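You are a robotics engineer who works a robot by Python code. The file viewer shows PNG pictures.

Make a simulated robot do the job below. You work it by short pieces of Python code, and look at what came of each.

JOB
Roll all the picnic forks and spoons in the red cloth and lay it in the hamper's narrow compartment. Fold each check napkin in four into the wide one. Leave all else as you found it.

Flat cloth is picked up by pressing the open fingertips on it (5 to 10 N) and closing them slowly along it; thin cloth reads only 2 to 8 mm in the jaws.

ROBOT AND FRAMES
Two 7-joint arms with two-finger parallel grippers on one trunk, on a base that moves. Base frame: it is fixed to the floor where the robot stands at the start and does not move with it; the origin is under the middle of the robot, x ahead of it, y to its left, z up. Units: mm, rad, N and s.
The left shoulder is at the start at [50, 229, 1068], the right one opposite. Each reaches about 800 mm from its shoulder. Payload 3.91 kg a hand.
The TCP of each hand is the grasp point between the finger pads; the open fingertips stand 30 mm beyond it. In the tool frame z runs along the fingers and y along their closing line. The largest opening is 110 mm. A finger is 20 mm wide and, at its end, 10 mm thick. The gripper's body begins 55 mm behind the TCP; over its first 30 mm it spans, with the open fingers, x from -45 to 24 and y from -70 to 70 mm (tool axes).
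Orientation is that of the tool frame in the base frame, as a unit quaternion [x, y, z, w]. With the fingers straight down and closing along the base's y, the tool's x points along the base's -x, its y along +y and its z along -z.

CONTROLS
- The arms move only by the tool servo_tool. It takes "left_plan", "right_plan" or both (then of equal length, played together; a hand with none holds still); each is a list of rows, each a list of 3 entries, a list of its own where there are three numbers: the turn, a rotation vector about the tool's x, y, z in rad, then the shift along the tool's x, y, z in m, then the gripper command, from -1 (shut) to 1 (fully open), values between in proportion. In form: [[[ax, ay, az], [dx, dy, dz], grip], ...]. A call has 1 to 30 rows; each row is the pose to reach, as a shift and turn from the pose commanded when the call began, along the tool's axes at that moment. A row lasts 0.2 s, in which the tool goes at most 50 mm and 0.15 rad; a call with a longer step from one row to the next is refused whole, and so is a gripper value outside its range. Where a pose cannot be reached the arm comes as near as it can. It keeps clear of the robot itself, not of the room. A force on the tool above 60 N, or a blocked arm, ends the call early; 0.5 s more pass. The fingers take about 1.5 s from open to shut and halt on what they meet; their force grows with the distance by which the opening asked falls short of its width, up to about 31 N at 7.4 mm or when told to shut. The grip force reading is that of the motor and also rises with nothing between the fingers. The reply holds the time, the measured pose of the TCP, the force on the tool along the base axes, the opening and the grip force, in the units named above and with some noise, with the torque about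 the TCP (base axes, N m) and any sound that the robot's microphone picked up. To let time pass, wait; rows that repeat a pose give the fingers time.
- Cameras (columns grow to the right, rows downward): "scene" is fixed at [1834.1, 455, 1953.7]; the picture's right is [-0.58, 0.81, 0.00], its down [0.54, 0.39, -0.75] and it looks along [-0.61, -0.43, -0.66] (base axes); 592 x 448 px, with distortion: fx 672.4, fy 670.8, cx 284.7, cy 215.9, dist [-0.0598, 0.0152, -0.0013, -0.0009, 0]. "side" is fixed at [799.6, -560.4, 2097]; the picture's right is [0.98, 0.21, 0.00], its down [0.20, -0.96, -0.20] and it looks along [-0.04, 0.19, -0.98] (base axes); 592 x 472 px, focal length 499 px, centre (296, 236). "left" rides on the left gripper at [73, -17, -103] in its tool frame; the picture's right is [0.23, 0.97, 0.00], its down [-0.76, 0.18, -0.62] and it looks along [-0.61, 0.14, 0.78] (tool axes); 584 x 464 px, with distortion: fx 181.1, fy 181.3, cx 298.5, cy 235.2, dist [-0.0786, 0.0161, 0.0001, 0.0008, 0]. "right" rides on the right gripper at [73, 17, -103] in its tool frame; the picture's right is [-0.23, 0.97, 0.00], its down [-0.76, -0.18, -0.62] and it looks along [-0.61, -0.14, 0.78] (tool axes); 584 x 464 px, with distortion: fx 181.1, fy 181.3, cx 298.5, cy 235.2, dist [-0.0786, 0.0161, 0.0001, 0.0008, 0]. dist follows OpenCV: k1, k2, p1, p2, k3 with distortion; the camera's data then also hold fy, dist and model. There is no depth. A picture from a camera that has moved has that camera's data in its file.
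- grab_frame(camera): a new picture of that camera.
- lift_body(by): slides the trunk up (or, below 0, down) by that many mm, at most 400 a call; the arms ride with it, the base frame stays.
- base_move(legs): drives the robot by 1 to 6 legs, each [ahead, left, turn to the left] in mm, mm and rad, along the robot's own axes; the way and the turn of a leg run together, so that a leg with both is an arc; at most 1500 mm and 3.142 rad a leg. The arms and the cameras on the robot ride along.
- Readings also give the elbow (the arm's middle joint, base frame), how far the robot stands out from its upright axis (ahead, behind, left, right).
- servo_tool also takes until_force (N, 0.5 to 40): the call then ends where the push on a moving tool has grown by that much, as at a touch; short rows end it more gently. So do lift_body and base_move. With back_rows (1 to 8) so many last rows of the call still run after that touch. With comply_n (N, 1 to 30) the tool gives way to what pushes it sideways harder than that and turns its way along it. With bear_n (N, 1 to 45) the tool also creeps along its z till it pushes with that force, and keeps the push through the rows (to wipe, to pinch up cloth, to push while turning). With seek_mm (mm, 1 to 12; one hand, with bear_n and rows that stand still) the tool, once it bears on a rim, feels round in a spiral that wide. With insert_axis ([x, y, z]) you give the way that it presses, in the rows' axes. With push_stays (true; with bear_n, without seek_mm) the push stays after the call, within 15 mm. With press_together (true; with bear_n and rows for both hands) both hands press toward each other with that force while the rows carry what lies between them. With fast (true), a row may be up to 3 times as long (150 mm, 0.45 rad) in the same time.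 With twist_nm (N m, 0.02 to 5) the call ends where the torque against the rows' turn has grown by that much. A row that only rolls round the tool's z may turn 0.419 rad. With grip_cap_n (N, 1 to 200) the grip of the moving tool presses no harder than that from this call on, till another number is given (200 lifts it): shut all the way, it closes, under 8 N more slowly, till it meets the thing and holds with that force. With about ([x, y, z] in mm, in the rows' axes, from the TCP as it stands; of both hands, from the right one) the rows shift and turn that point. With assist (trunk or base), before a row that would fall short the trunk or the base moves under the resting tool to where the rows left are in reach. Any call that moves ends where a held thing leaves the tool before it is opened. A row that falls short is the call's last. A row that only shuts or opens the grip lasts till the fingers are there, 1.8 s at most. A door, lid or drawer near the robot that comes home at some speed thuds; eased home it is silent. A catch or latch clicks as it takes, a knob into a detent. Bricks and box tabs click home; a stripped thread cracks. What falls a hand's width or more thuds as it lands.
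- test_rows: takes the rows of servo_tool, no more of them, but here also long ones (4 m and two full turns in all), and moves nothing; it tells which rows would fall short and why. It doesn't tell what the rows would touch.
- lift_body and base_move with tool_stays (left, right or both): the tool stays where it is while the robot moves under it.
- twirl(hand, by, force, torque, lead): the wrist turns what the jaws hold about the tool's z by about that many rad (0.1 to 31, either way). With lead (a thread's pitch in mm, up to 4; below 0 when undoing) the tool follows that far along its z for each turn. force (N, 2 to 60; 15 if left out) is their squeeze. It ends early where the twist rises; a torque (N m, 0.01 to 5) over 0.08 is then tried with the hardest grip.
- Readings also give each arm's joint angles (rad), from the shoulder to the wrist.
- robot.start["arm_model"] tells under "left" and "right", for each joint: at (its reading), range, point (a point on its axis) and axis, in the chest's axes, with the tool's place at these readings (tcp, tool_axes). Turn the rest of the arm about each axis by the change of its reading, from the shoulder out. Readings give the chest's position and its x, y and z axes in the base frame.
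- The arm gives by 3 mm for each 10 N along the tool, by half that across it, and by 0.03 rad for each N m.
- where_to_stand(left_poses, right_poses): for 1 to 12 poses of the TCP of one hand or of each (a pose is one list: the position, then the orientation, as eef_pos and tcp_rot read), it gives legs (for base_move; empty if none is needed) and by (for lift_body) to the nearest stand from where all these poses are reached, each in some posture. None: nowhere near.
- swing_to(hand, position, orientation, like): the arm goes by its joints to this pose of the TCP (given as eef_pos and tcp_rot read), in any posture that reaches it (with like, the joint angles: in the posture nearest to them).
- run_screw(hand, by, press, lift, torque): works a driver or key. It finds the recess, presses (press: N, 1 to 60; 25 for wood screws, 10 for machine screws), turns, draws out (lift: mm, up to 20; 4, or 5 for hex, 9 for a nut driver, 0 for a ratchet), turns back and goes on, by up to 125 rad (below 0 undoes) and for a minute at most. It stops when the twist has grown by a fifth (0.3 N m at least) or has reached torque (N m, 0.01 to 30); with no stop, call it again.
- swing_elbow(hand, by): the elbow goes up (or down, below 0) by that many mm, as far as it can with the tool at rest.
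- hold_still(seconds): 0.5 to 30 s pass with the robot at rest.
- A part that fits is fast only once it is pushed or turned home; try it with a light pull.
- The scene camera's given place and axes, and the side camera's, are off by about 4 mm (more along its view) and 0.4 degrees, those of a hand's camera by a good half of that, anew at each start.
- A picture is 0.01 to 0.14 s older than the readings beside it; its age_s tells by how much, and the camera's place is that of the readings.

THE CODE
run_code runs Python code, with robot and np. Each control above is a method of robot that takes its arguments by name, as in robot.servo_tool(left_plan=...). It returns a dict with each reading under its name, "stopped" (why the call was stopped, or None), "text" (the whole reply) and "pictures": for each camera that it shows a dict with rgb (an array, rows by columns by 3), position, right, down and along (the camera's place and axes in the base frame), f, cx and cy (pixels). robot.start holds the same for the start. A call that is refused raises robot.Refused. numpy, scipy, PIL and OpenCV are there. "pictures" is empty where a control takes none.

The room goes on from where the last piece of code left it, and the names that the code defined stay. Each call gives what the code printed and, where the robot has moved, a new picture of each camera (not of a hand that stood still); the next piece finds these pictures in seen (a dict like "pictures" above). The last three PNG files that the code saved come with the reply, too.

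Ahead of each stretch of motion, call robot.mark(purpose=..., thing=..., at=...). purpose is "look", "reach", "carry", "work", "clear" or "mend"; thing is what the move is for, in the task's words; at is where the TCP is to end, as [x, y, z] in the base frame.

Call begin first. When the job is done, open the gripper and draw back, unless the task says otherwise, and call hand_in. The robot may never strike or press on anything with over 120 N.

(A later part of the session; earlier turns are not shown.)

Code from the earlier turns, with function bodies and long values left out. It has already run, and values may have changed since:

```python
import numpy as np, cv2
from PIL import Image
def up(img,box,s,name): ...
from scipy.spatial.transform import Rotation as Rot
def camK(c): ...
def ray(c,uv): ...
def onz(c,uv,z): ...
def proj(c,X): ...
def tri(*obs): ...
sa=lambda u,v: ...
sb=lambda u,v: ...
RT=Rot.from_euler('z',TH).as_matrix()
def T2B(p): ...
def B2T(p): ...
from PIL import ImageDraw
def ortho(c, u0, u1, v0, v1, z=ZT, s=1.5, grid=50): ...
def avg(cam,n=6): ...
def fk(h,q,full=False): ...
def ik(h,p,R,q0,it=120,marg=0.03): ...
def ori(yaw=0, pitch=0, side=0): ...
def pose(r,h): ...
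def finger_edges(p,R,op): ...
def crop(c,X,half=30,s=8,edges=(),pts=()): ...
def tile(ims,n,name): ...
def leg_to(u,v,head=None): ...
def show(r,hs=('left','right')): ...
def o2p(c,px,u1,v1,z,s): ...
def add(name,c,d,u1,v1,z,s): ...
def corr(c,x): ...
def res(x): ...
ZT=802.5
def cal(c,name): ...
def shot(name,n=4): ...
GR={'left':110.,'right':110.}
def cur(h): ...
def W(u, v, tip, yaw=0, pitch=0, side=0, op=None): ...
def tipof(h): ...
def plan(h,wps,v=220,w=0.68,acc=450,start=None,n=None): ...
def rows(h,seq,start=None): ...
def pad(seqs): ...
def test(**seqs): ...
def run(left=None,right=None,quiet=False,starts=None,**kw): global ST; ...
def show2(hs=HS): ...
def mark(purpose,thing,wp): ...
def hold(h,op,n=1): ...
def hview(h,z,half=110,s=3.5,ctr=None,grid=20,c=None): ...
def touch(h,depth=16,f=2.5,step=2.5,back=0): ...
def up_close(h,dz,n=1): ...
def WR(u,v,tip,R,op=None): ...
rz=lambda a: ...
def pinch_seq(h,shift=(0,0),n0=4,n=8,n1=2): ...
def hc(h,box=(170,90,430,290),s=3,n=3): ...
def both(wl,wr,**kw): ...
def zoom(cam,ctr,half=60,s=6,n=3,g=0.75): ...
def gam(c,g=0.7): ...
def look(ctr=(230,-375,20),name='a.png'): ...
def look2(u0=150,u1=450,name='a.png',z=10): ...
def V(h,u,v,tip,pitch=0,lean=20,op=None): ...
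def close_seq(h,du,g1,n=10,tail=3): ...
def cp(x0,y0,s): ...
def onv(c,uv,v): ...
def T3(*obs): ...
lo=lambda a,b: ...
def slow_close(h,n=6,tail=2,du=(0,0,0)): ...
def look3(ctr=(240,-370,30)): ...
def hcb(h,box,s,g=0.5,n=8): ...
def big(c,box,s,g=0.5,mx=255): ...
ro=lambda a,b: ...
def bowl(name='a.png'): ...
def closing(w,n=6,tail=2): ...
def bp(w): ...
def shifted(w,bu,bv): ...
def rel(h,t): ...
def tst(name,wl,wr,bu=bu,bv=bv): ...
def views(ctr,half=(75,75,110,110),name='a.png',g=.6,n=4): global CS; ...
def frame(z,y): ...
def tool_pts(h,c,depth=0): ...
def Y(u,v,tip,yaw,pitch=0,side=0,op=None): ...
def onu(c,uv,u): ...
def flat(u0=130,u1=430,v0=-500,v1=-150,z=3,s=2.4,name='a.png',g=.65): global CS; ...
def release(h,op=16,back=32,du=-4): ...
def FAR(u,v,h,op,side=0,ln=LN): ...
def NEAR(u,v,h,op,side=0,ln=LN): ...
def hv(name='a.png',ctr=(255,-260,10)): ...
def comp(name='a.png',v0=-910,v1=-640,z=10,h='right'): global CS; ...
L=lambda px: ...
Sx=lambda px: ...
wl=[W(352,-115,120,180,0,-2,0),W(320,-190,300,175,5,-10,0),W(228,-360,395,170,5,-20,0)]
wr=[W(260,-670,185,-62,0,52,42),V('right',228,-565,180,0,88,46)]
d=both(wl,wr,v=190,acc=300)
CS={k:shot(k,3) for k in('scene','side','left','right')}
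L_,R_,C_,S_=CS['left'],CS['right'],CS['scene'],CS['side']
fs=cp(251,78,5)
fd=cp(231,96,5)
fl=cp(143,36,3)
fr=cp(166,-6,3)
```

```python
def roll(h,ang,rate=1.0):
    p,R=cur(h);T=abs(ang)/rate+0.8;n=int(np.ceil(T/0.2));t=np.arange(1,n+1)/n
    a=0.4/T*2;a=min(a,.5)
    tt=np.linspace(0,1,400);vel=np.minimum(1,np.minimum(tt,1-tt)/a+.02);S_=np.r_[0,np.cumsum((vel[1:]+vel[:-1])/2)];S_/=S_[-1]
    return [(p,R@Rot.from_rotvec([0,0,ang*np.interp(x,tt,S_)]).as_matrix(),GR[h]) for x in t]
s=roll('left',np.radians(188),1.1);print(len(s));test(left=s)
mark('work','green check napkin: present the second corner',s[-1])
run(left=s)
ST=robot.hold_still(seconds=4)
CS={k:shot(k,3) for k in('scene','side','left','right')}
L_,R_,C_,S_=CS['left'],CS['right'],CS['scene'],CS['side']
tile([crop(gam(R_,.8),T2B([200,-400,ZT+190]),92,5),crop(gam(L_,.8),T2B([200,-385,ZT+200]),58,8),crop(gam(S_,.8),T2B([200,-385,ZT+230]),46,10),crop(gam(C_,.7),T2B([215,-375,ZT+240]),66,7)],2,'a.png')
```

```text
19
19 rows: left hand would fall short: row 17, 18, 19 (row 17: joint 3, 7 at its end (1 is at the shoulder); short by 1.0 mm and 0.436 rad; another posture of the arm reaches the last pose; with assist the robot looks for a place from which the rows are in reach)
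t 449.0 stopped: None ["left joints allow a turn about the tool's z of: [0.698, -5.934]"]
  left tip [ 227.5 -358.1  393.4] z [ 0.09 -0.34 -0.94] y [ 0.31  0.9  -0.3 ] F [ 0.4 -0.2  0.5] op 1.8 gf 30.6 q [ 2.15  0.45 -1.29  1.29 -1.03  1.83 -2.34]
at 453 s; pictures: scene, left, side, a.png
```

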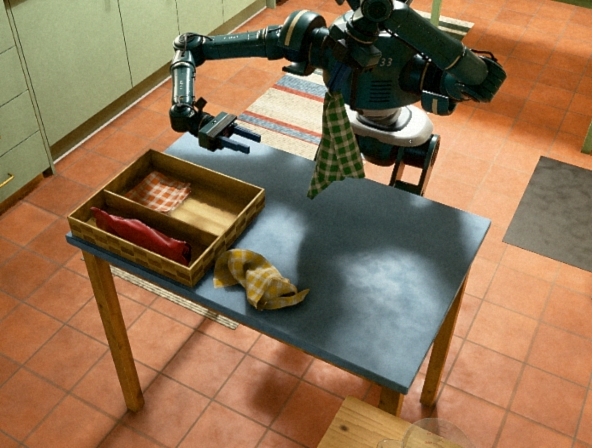

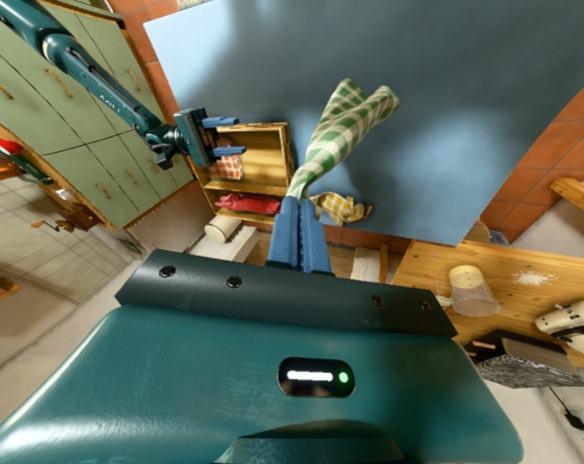

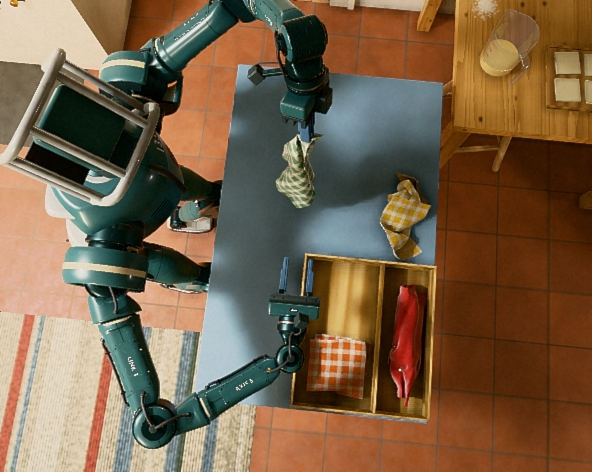

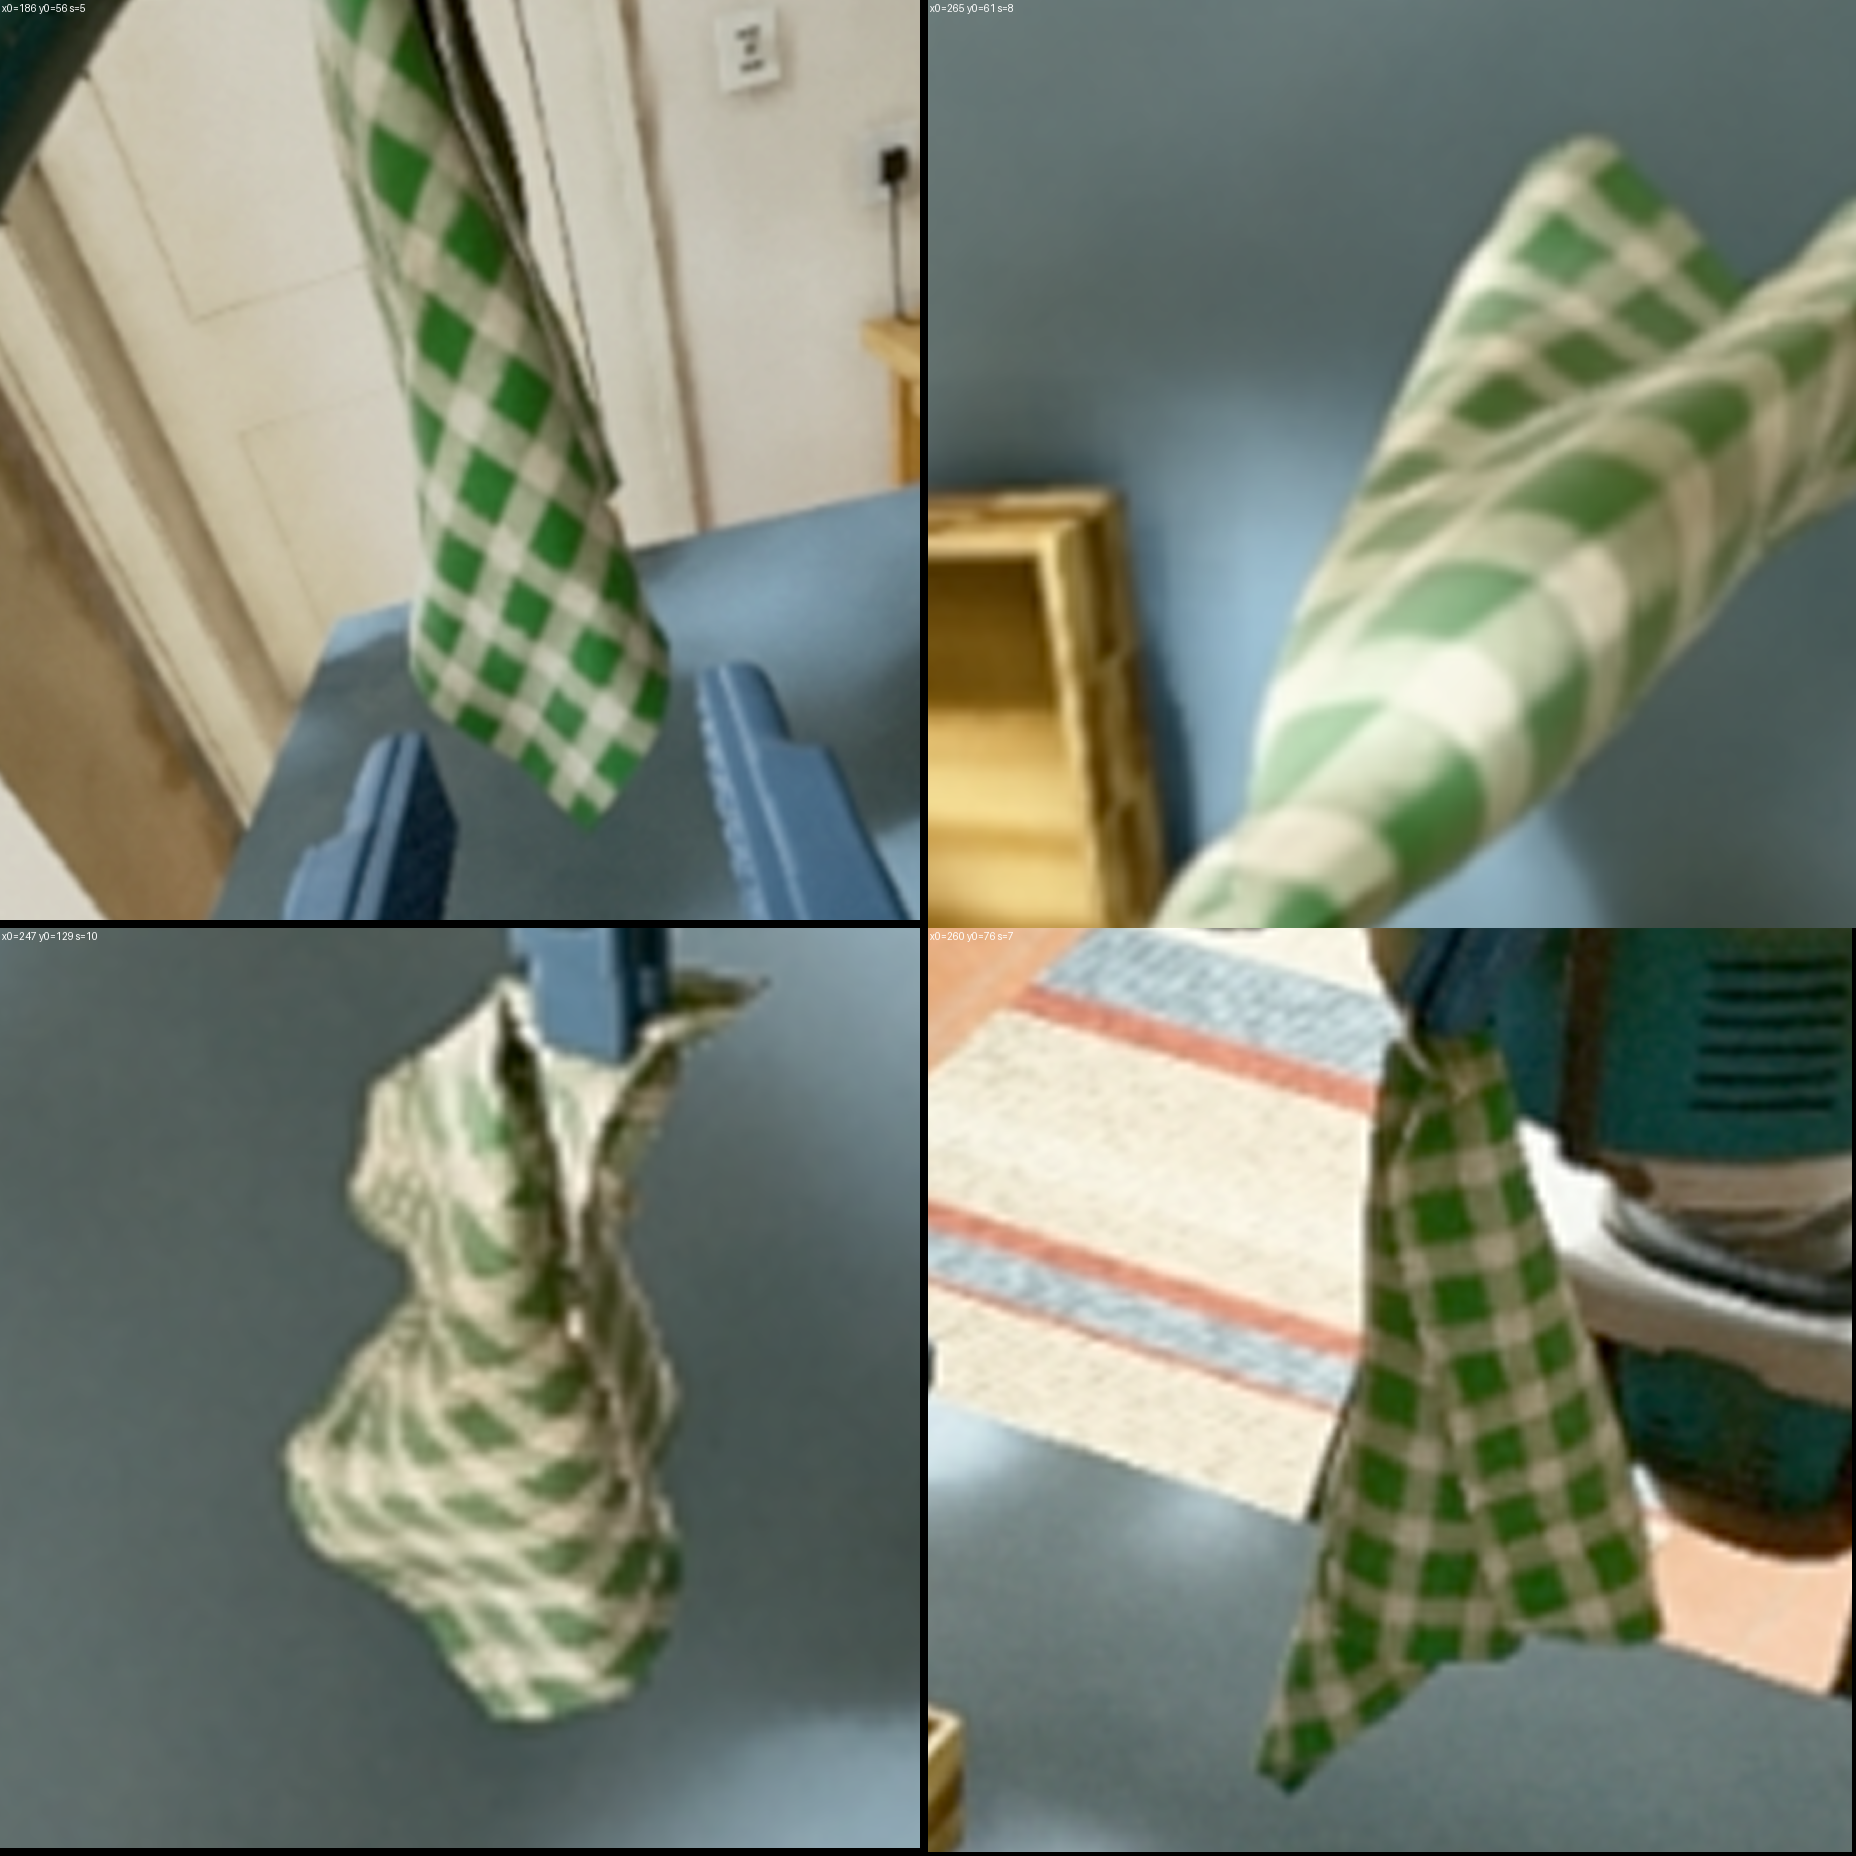

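```python
fr=cp(186,56,5);fl=cp(265,61,8);fd=cp(247,129,10);fs=cp(260,76,7)
print('A2',T3((R_,fr(618,490)),(C_,fs(382,592))),T3((R_,fr(618,490)),(C_,fs(400,640))),T3((R_,fr(610,505)),(C_,fs(400,640))))
print('low',T3((R_,fr(590,828)),(C_,fs(362,864))))
for u in(220,240,260,280):print('B',onu(C_,fs(592,707),u).round(),onu(C_,fs(382,592),u).round())
P=T3((R_,fr(618,490)),(C_,fs(382,592)))[0];X=T2B(P+[0,0,ZT])
CS={k:shot(k,8) for k in('scene','side','right')}
R_,C_,S_=CS['right'],CS['scene'],CS['side']
tile([crop(gam(R_,.7),X,38,12,pts=[X]),crop(gam(S_,.8),X,28,16,pts=[X]),crop(gam(C_,.6),X,38,12,pts=[X]),crop(gam(S_,.8),T2B([235,-355,ZT+380]),20,22)],2,'a.png')
```

```text
A2 (array([ 236.5, -401.4,  179.9]), [12.4, 12.4]) (array([ 240.1, -389.3,  172.2]), [7.0, 7.0]) (array([ 236.5, -391.2,  168.8]), [7.2, 7.2])
low (array([ 211.1, -410.7,   50.8]), [0.8, 0.8])
B [ 220. -322.  163.] [ 220. -403.  182.]
B [ 240. -314.  180.] [ 240. -393.  199.]
B [ 260. -306.  197.] [ 260. -383.  215.]
B [ 280. -297.  214.] [ 280. -373.  232.]
at 453 s; pictures: a.png
```

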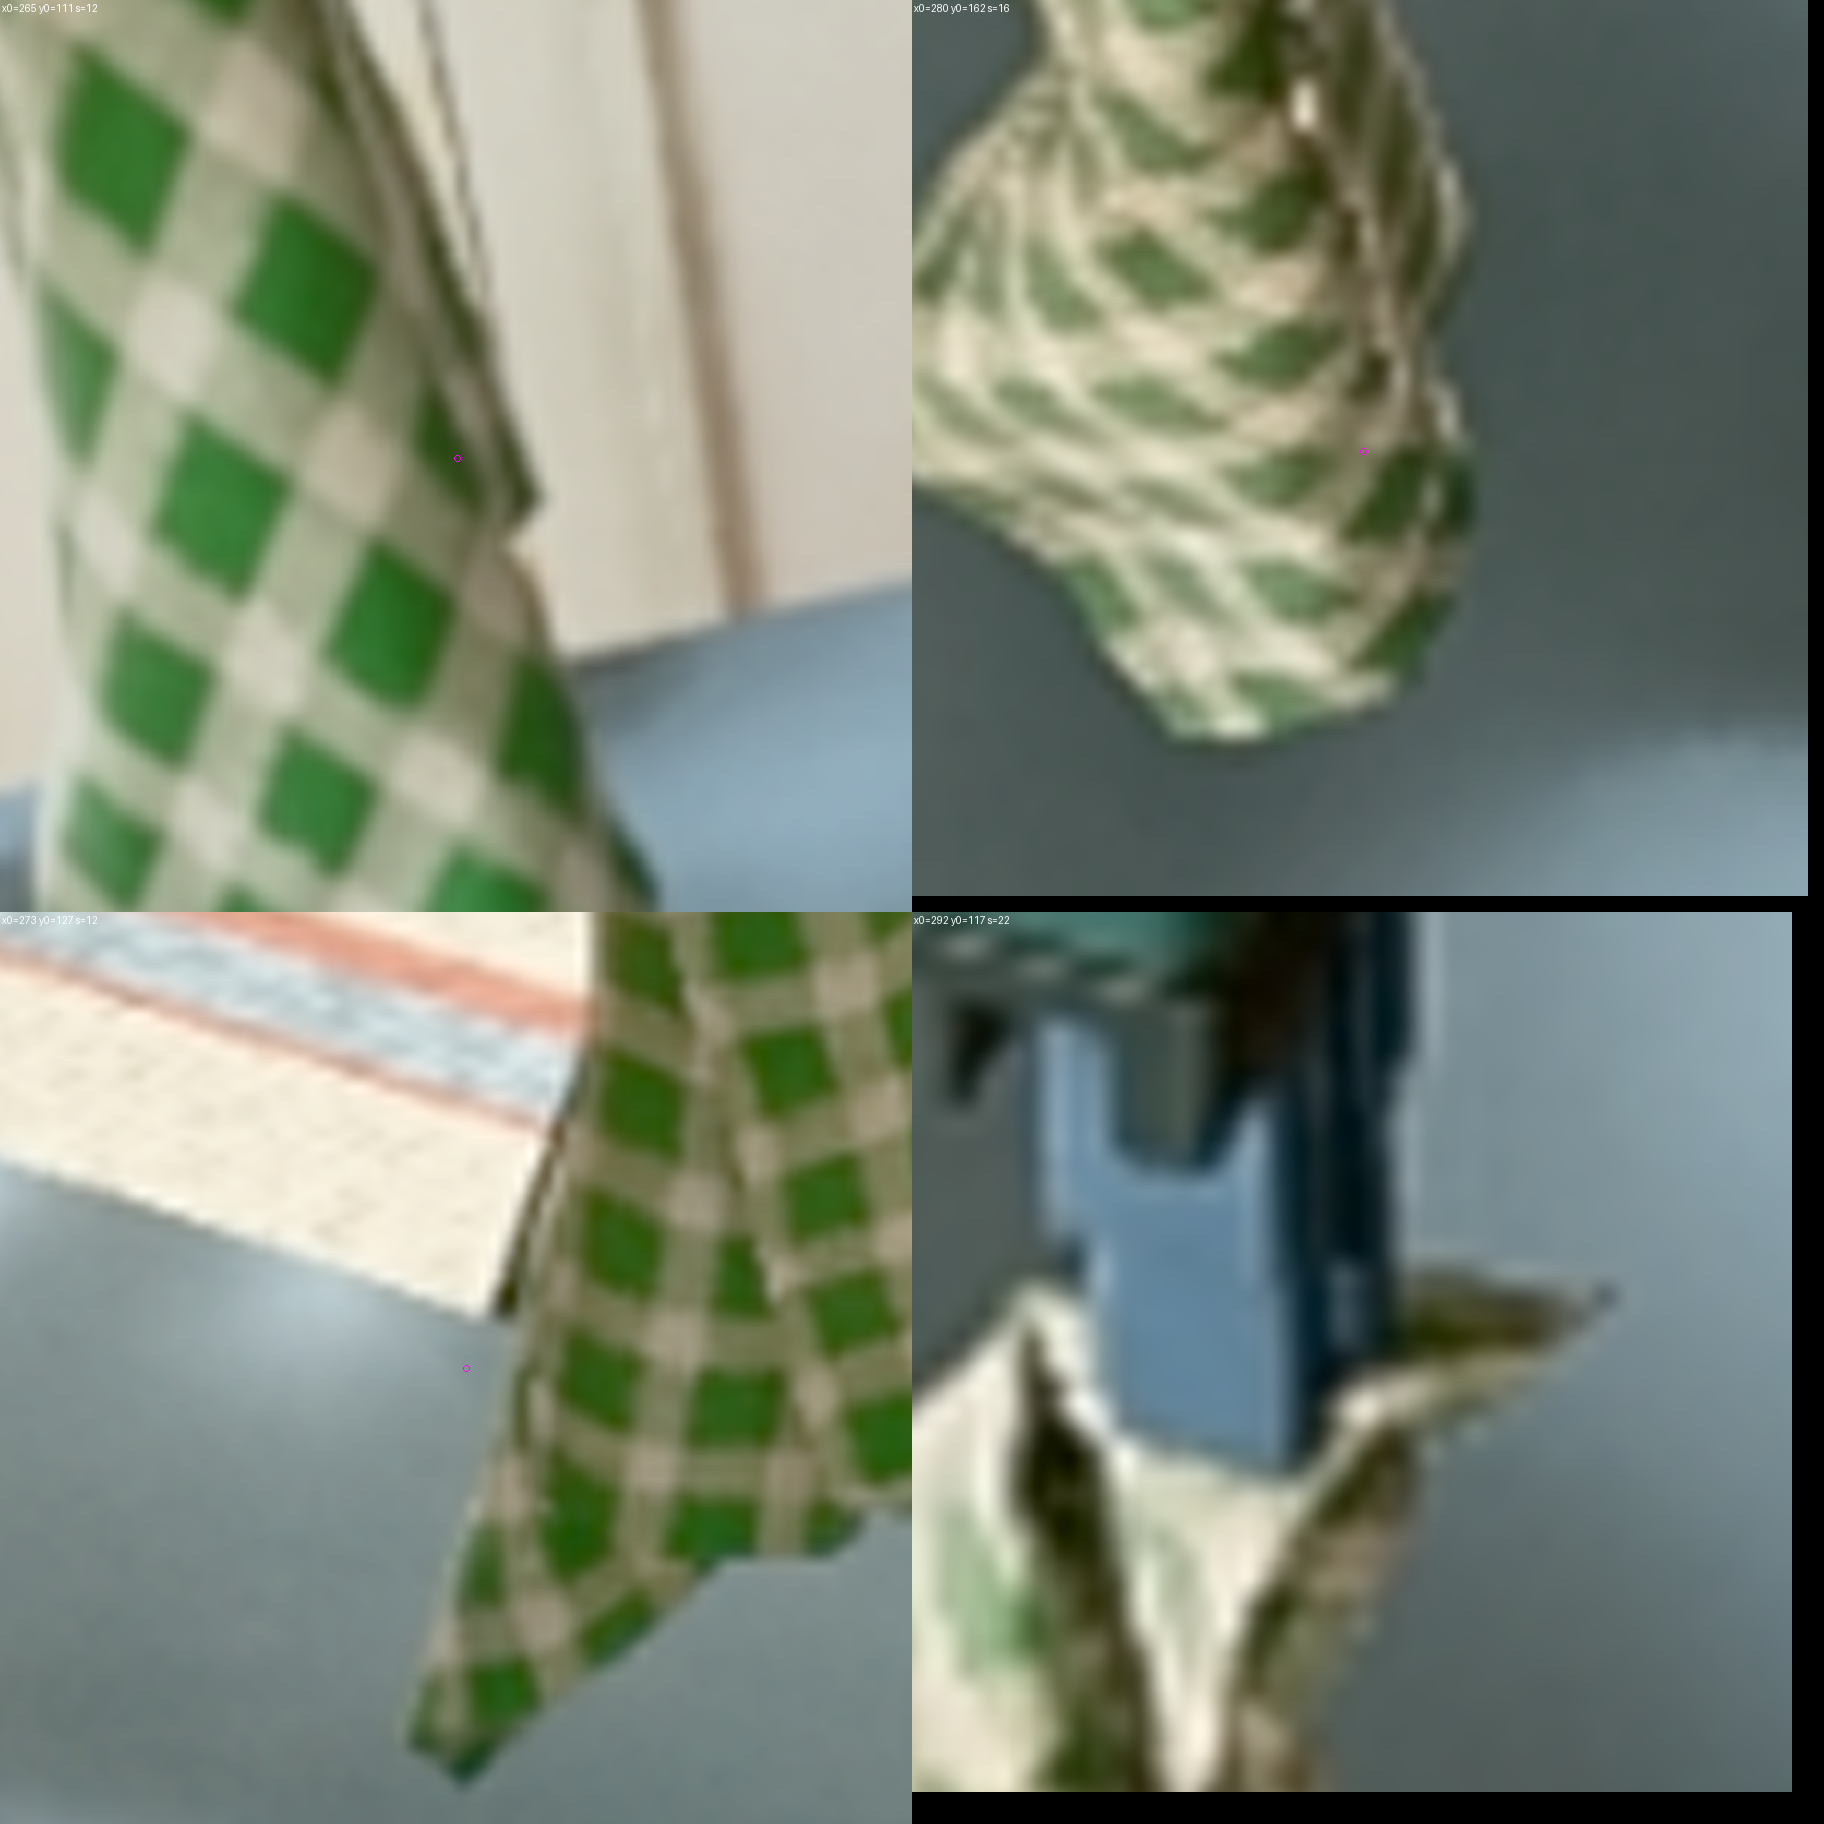

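```python
print(tipof('left'),tipof('right'),GR)
views((220,-370,200),(75,75,200,200),'a.png',g=.6)
Image.fromarray(CS['scene']['rgb']).resize((1184,896),Image.BICUBIC).save('b.png')
Image.fromarray(CS['side']['rgb']).resize((1184,944),Image.BICUBIC).save('c.png')
```

```text
[ 227.38 -358.18  393.23] [ 228.17 -564.27  179.46] {'left': 0.0, 'right': 46.0}
at 453 s; pictures: a.png, b.png, c.png
```

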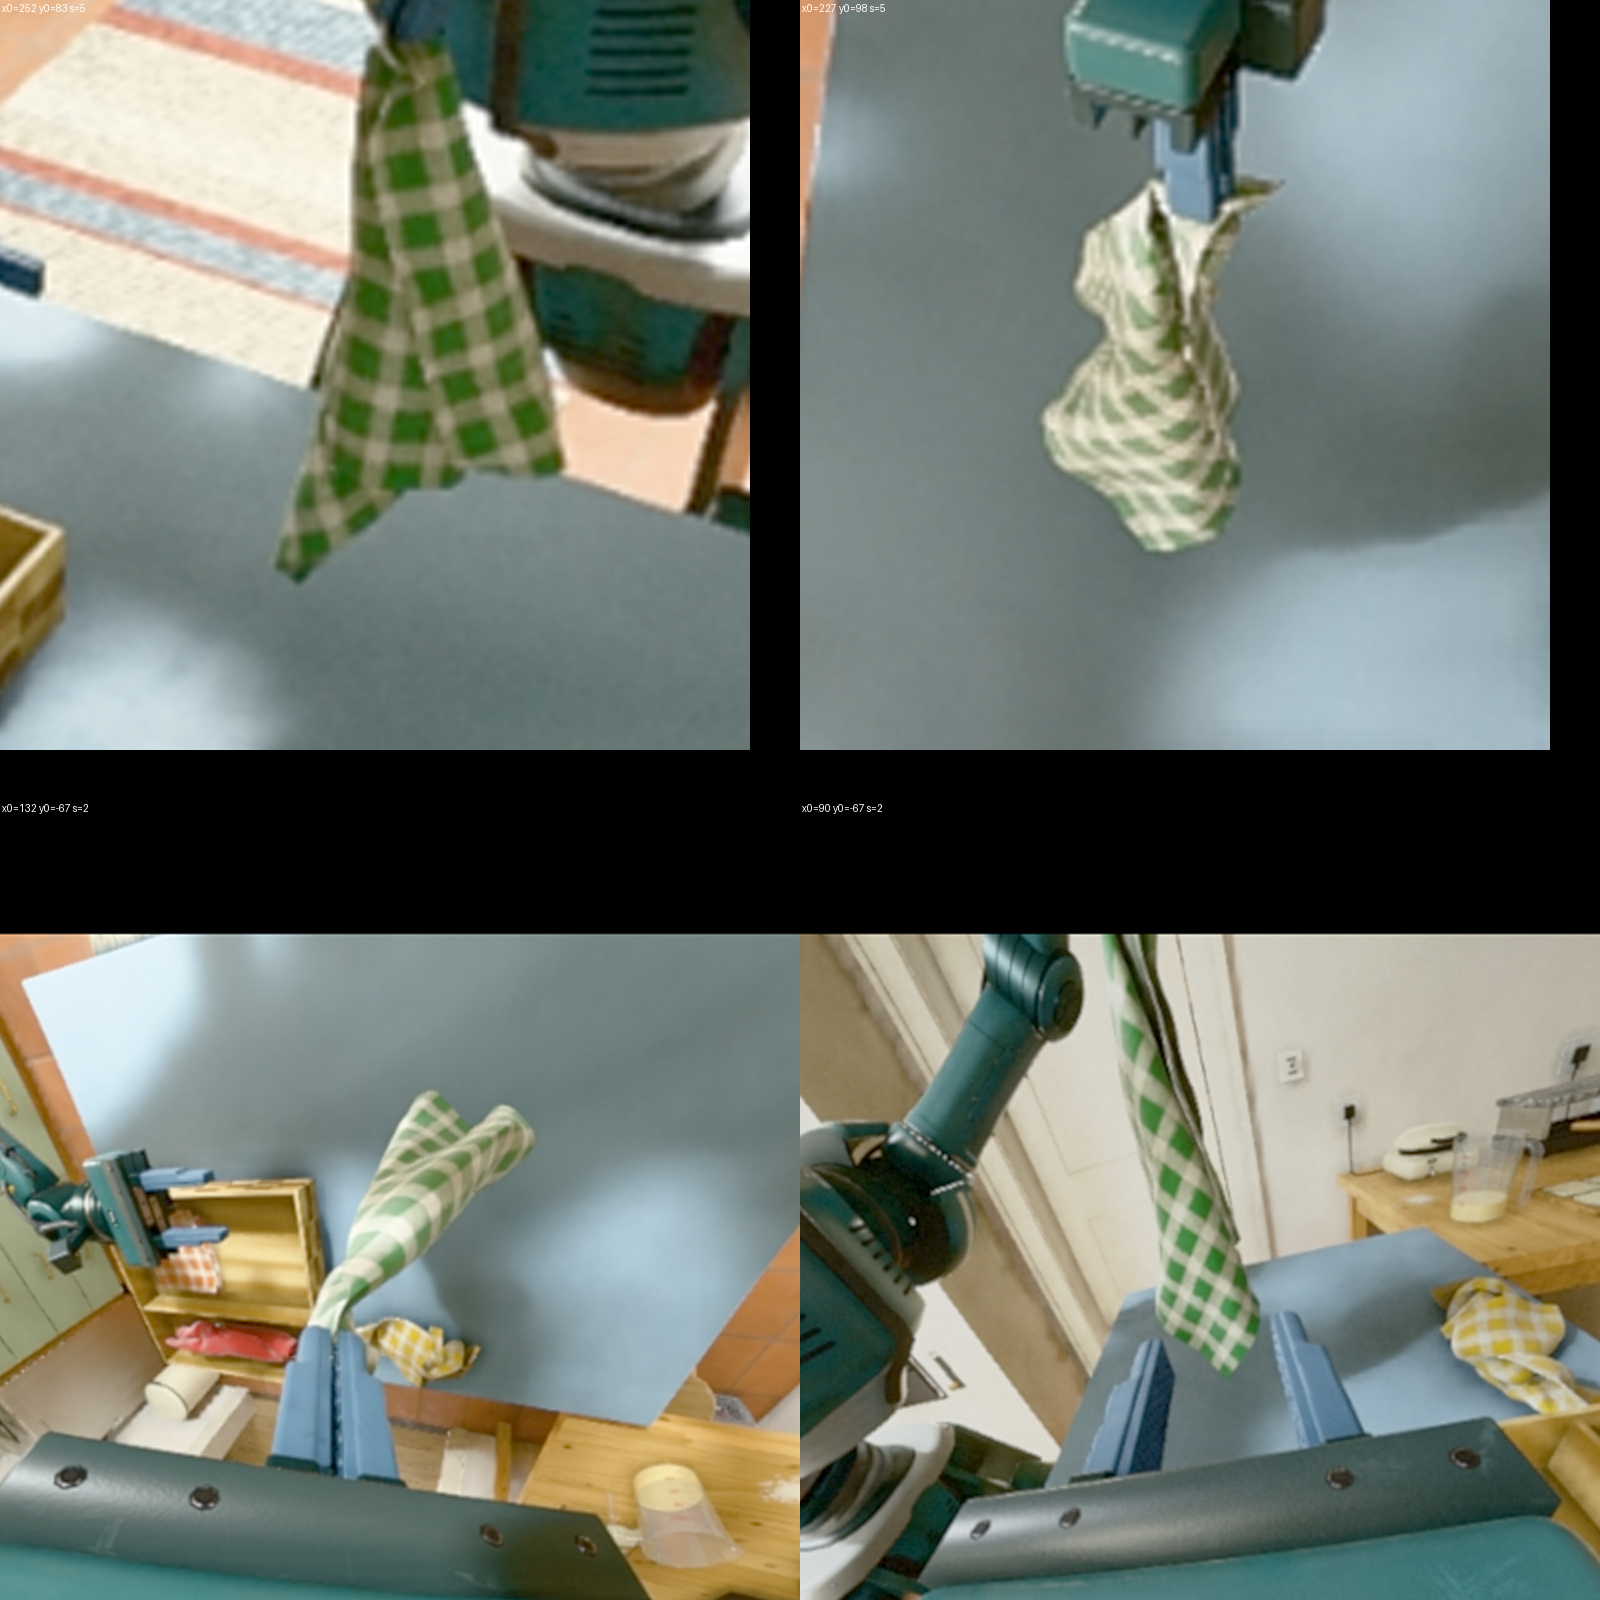

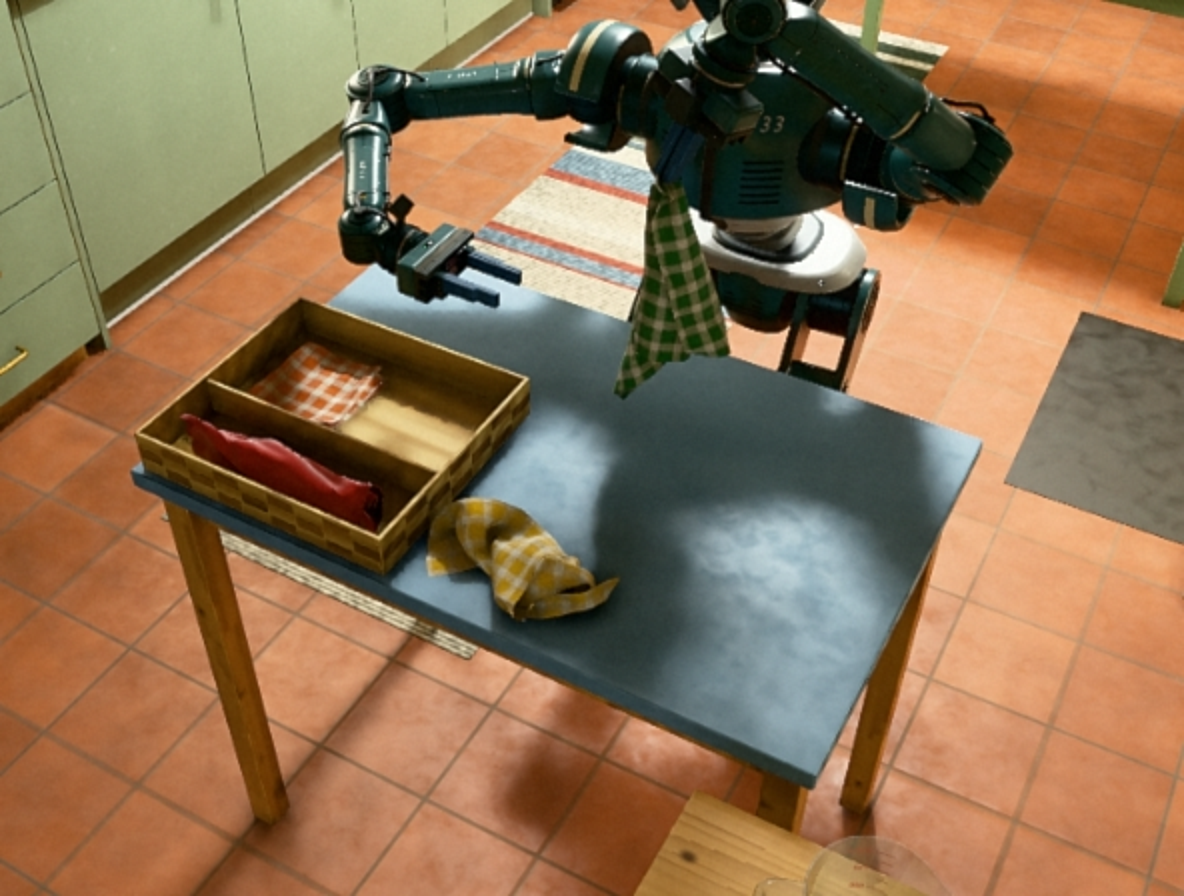

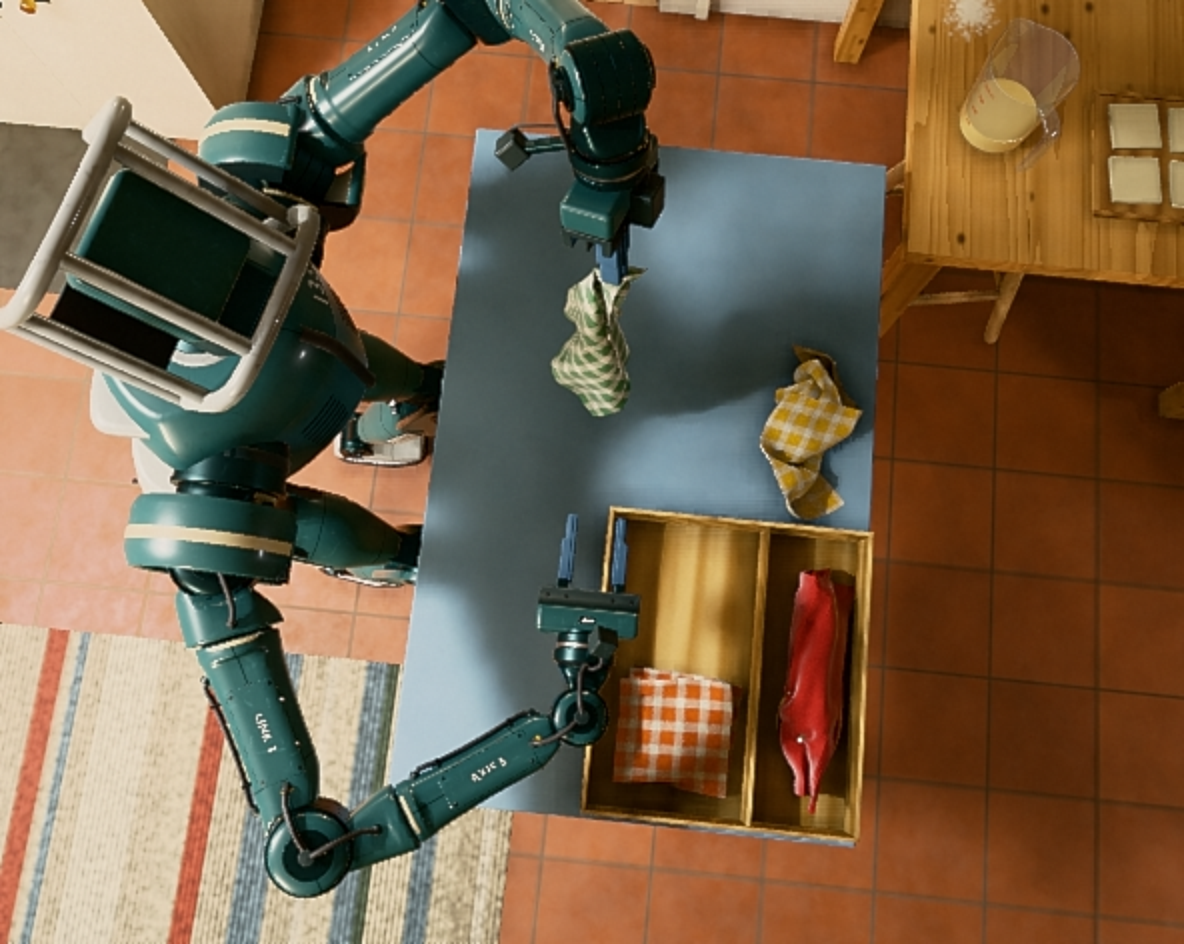

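```python
CS={k:shot(k,10 if k in('scene','side') else 5) for k in('scene','side','left','right')}
X=T2B([220,-365,ZT+230])
ims=[crop(gam(CS['scene'],.6),X,62,8),crop(gam(CS['side'],.7),X,45,11)]
tile(ims,2,'a.png')
tile([crop(gam(CS['right'],.6),T2B([220,-390,ZT+190]),120,4),crop(gam(CS['left'],.6),T2B([210,-360,ZT+250]),80,6)],2,'b.png')
for k,c in CS.items(): print(k,(B2T(np.array(c['position']))-[0,0,ZT]).round(0))
```

```text
scene [1377.  163. 1152.]
side [ 239. -735. 1291.]
left [ 141. -308.  509.]
right [ 246. -695.  258.]
at 453 s; pictures: a.png, b.png
```

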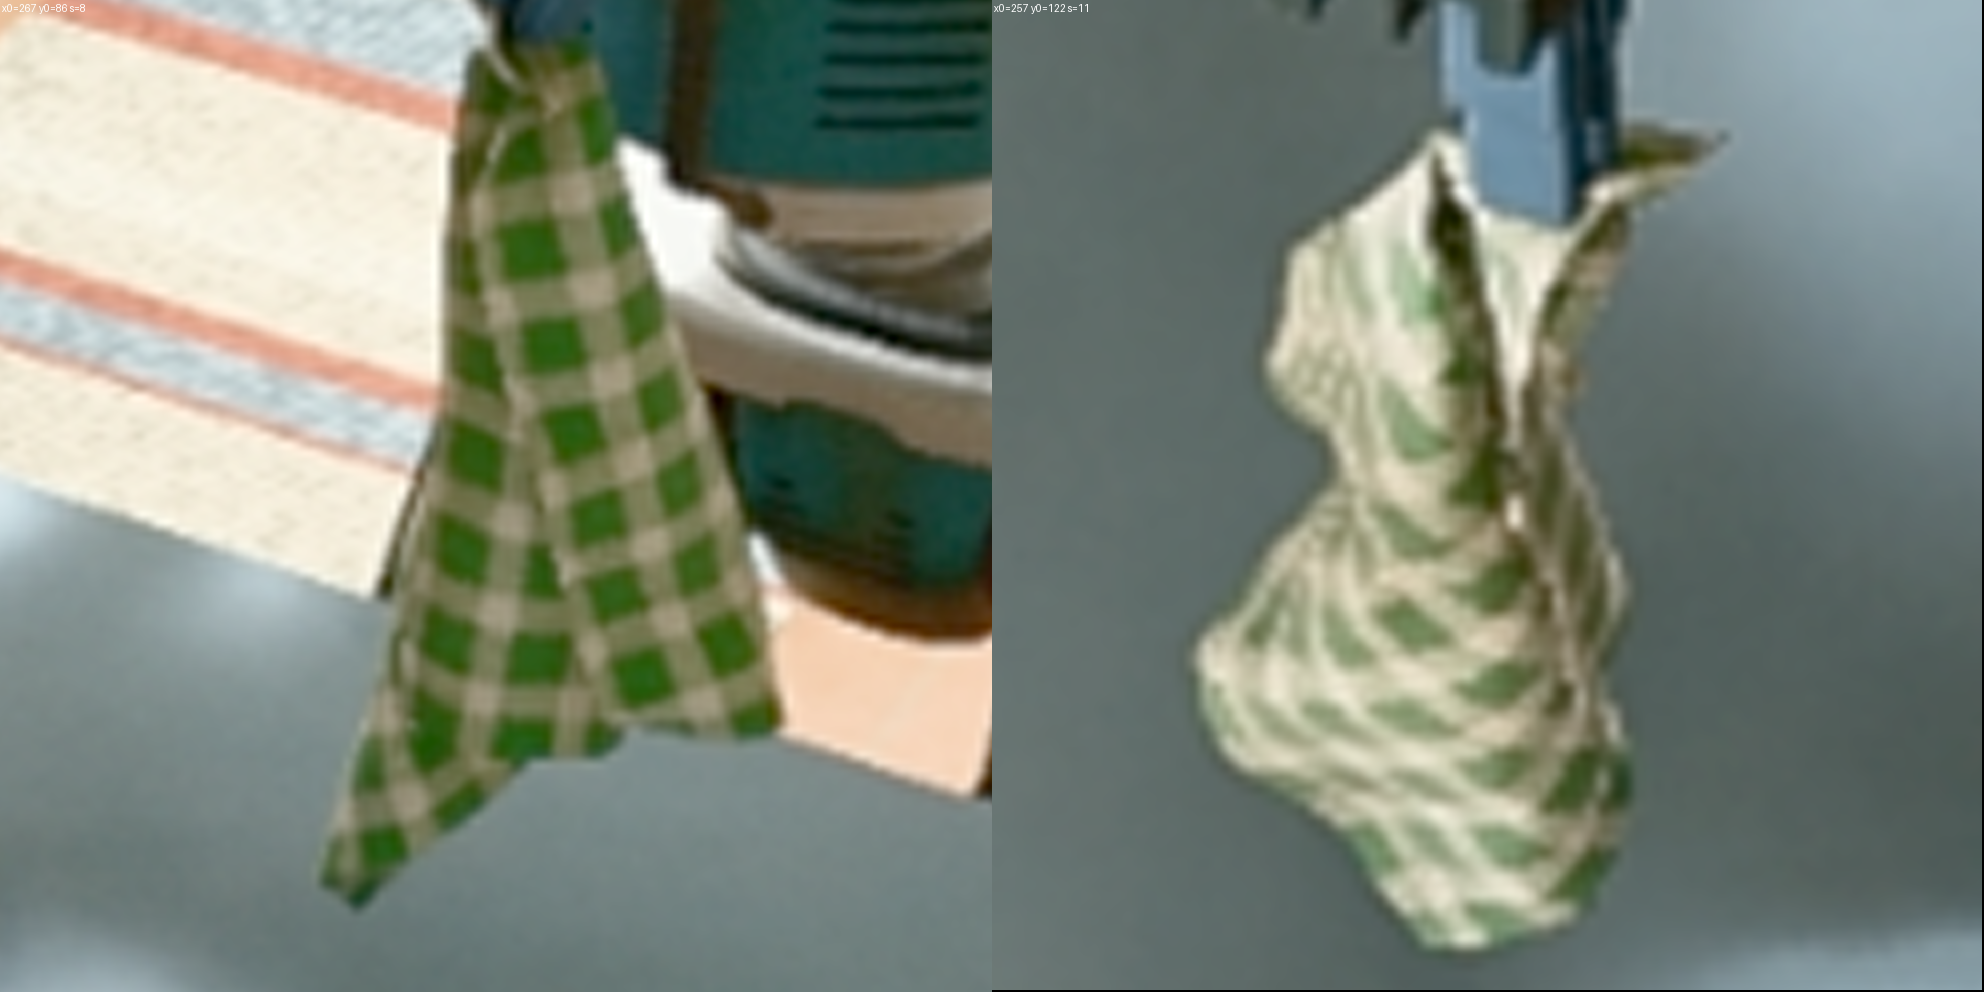

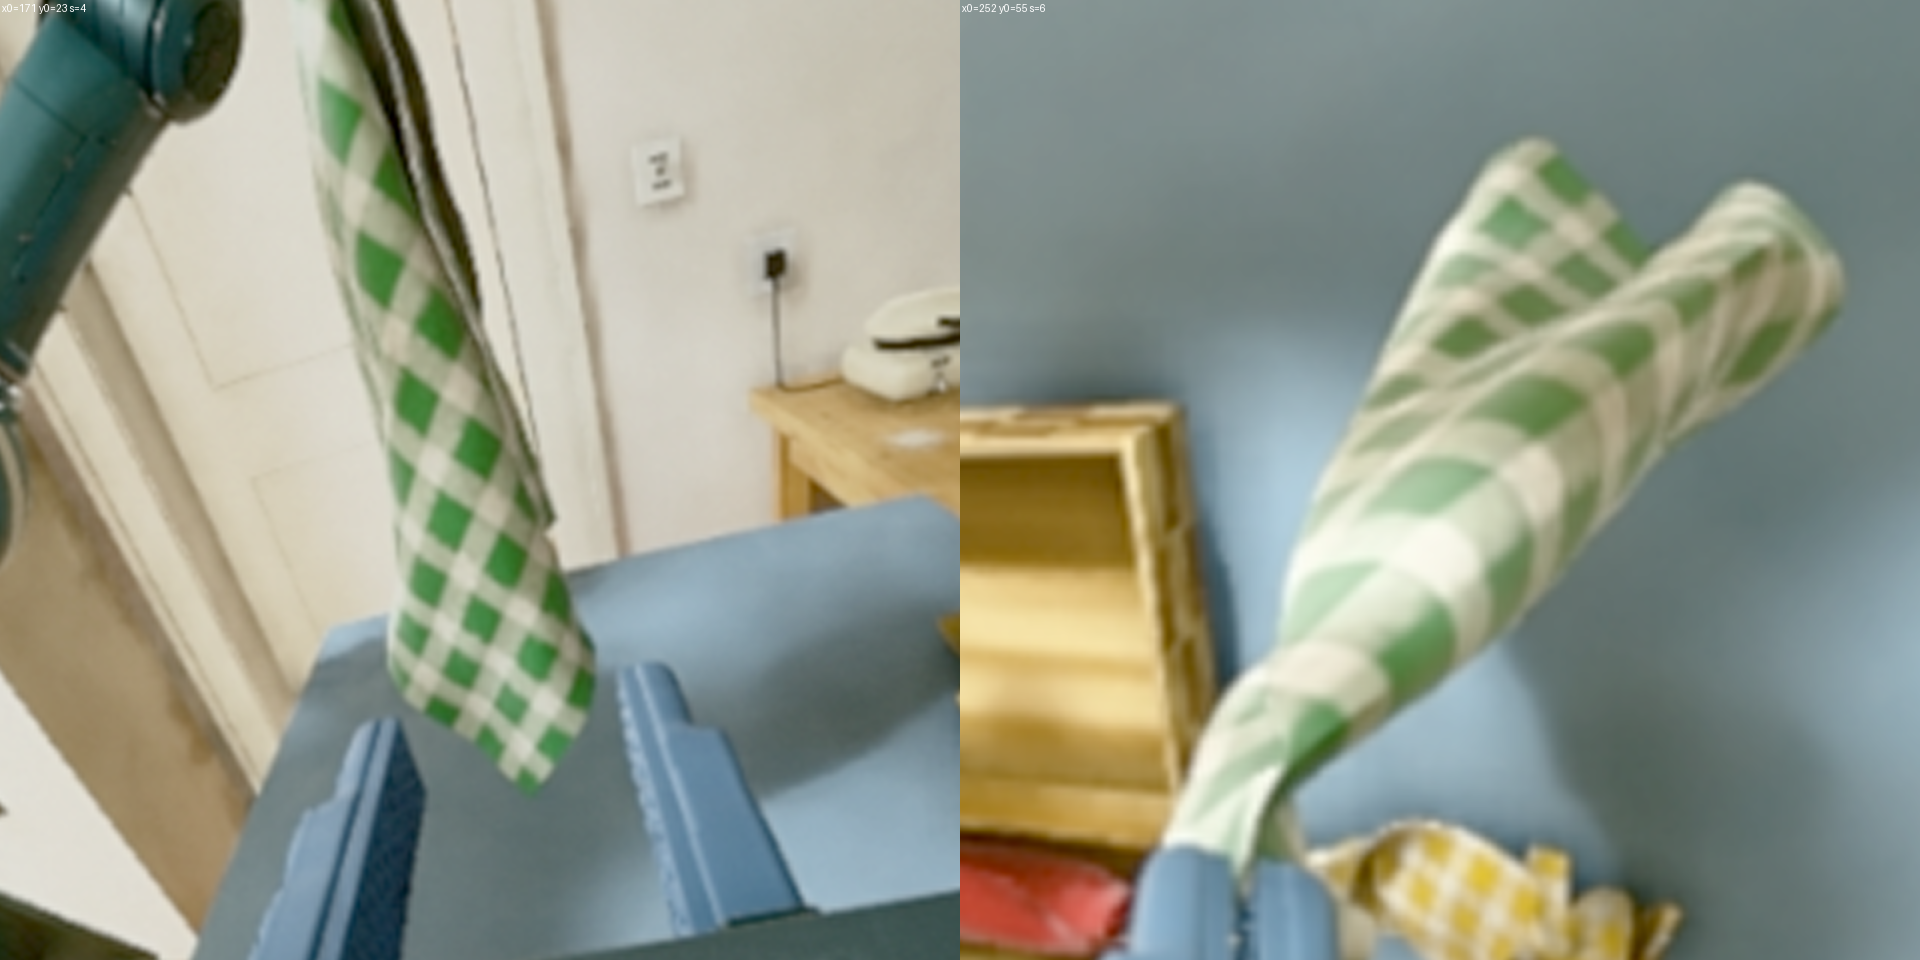

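```python
f=cp(267,86,8)
pts=[(480,190),(510,385),(555,560),(610,720),(383,595),(400,680),(350,895)]
cols=[(255,0,0),(255,128,0),(255,255,0),(255,0,255),(0,255,255),(0,0,255),(255,255,255)]
def epi(cname,ctr,half,s,src,pts,us=range(190,290,10),g=.65):
    c=CS[cname];X=T2B([ctr[0],ctr[1],ZT+ctr[2]]);im=crop(gam(c,g),X,half,s);d=ImageDraw.Draw(im)
    u,v=proj(c,X)[0];x0=int(round(u))-half;y0=int(round(v))-half
    ff=lambda q:tuple((proj(c,q)[0]-[x0-.5,y0-.5])*s-.5)
    for pt,col in zip(pts,cols):
        p,r=ray(CS[src],pt);pT=B2T(p);rT=RT.T@r
        for uu in us:
            q=p+r*(uu-pT[0])/rT[0];x,y=ff(q);d.ellipse([x-2,y-2,x+2,y+2],fill=col)
            if uu%20==0:d.text((x+2,y+2),str(uu),fill=col)
    return im
P=[f(*p) for p in pts]
tile([epi('side',(220,-365,230),45,11,'scene',P),epi('right',(220,-390,215),120,4,'scene',P)],2,'a.png')
for pt in P:
    p,r=ray(CS['scene'],pt);pT=B2T(p);rT=RT.T@r
    print([(B2T(p+r*(uu-pT[0])/rT[0])-[0,0,ZT]).round(0).tolist() for uu in (210,230,250)])
```

```text
[[210.0, -381.0, 326.0], [230.0, -372.0, 340.0], [250.0, -363.0, 354.0]]
[[210.0, -369.0, 264.0], [230.0, -360.0, 279.0], [250.0, -351.0, 294.0]]
[[210.0, -351.0, 208.0], [230.0, -342.0, 224.0], [250.0, -334.0, 240.0]]
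[[210.0, -330.0, 156.0], [230.0, -322.0, 173.0], [250.0, -313.0, 190.0]]
[[210.0, -407.0, 174.0], [230.0, -397.0, 191.0], [250.0, -387.0, 208.0]]
[[210.0, -400.0, 144.0], [230.0, -390.0, 162.0], [250.0, -381.0, 179.0]]
[[210.0, -415.0, 53.0], [230.0, -405.0, 72.0], [250.0, -395.0, 90.0]]
at 453 s; pictures: a.png
```

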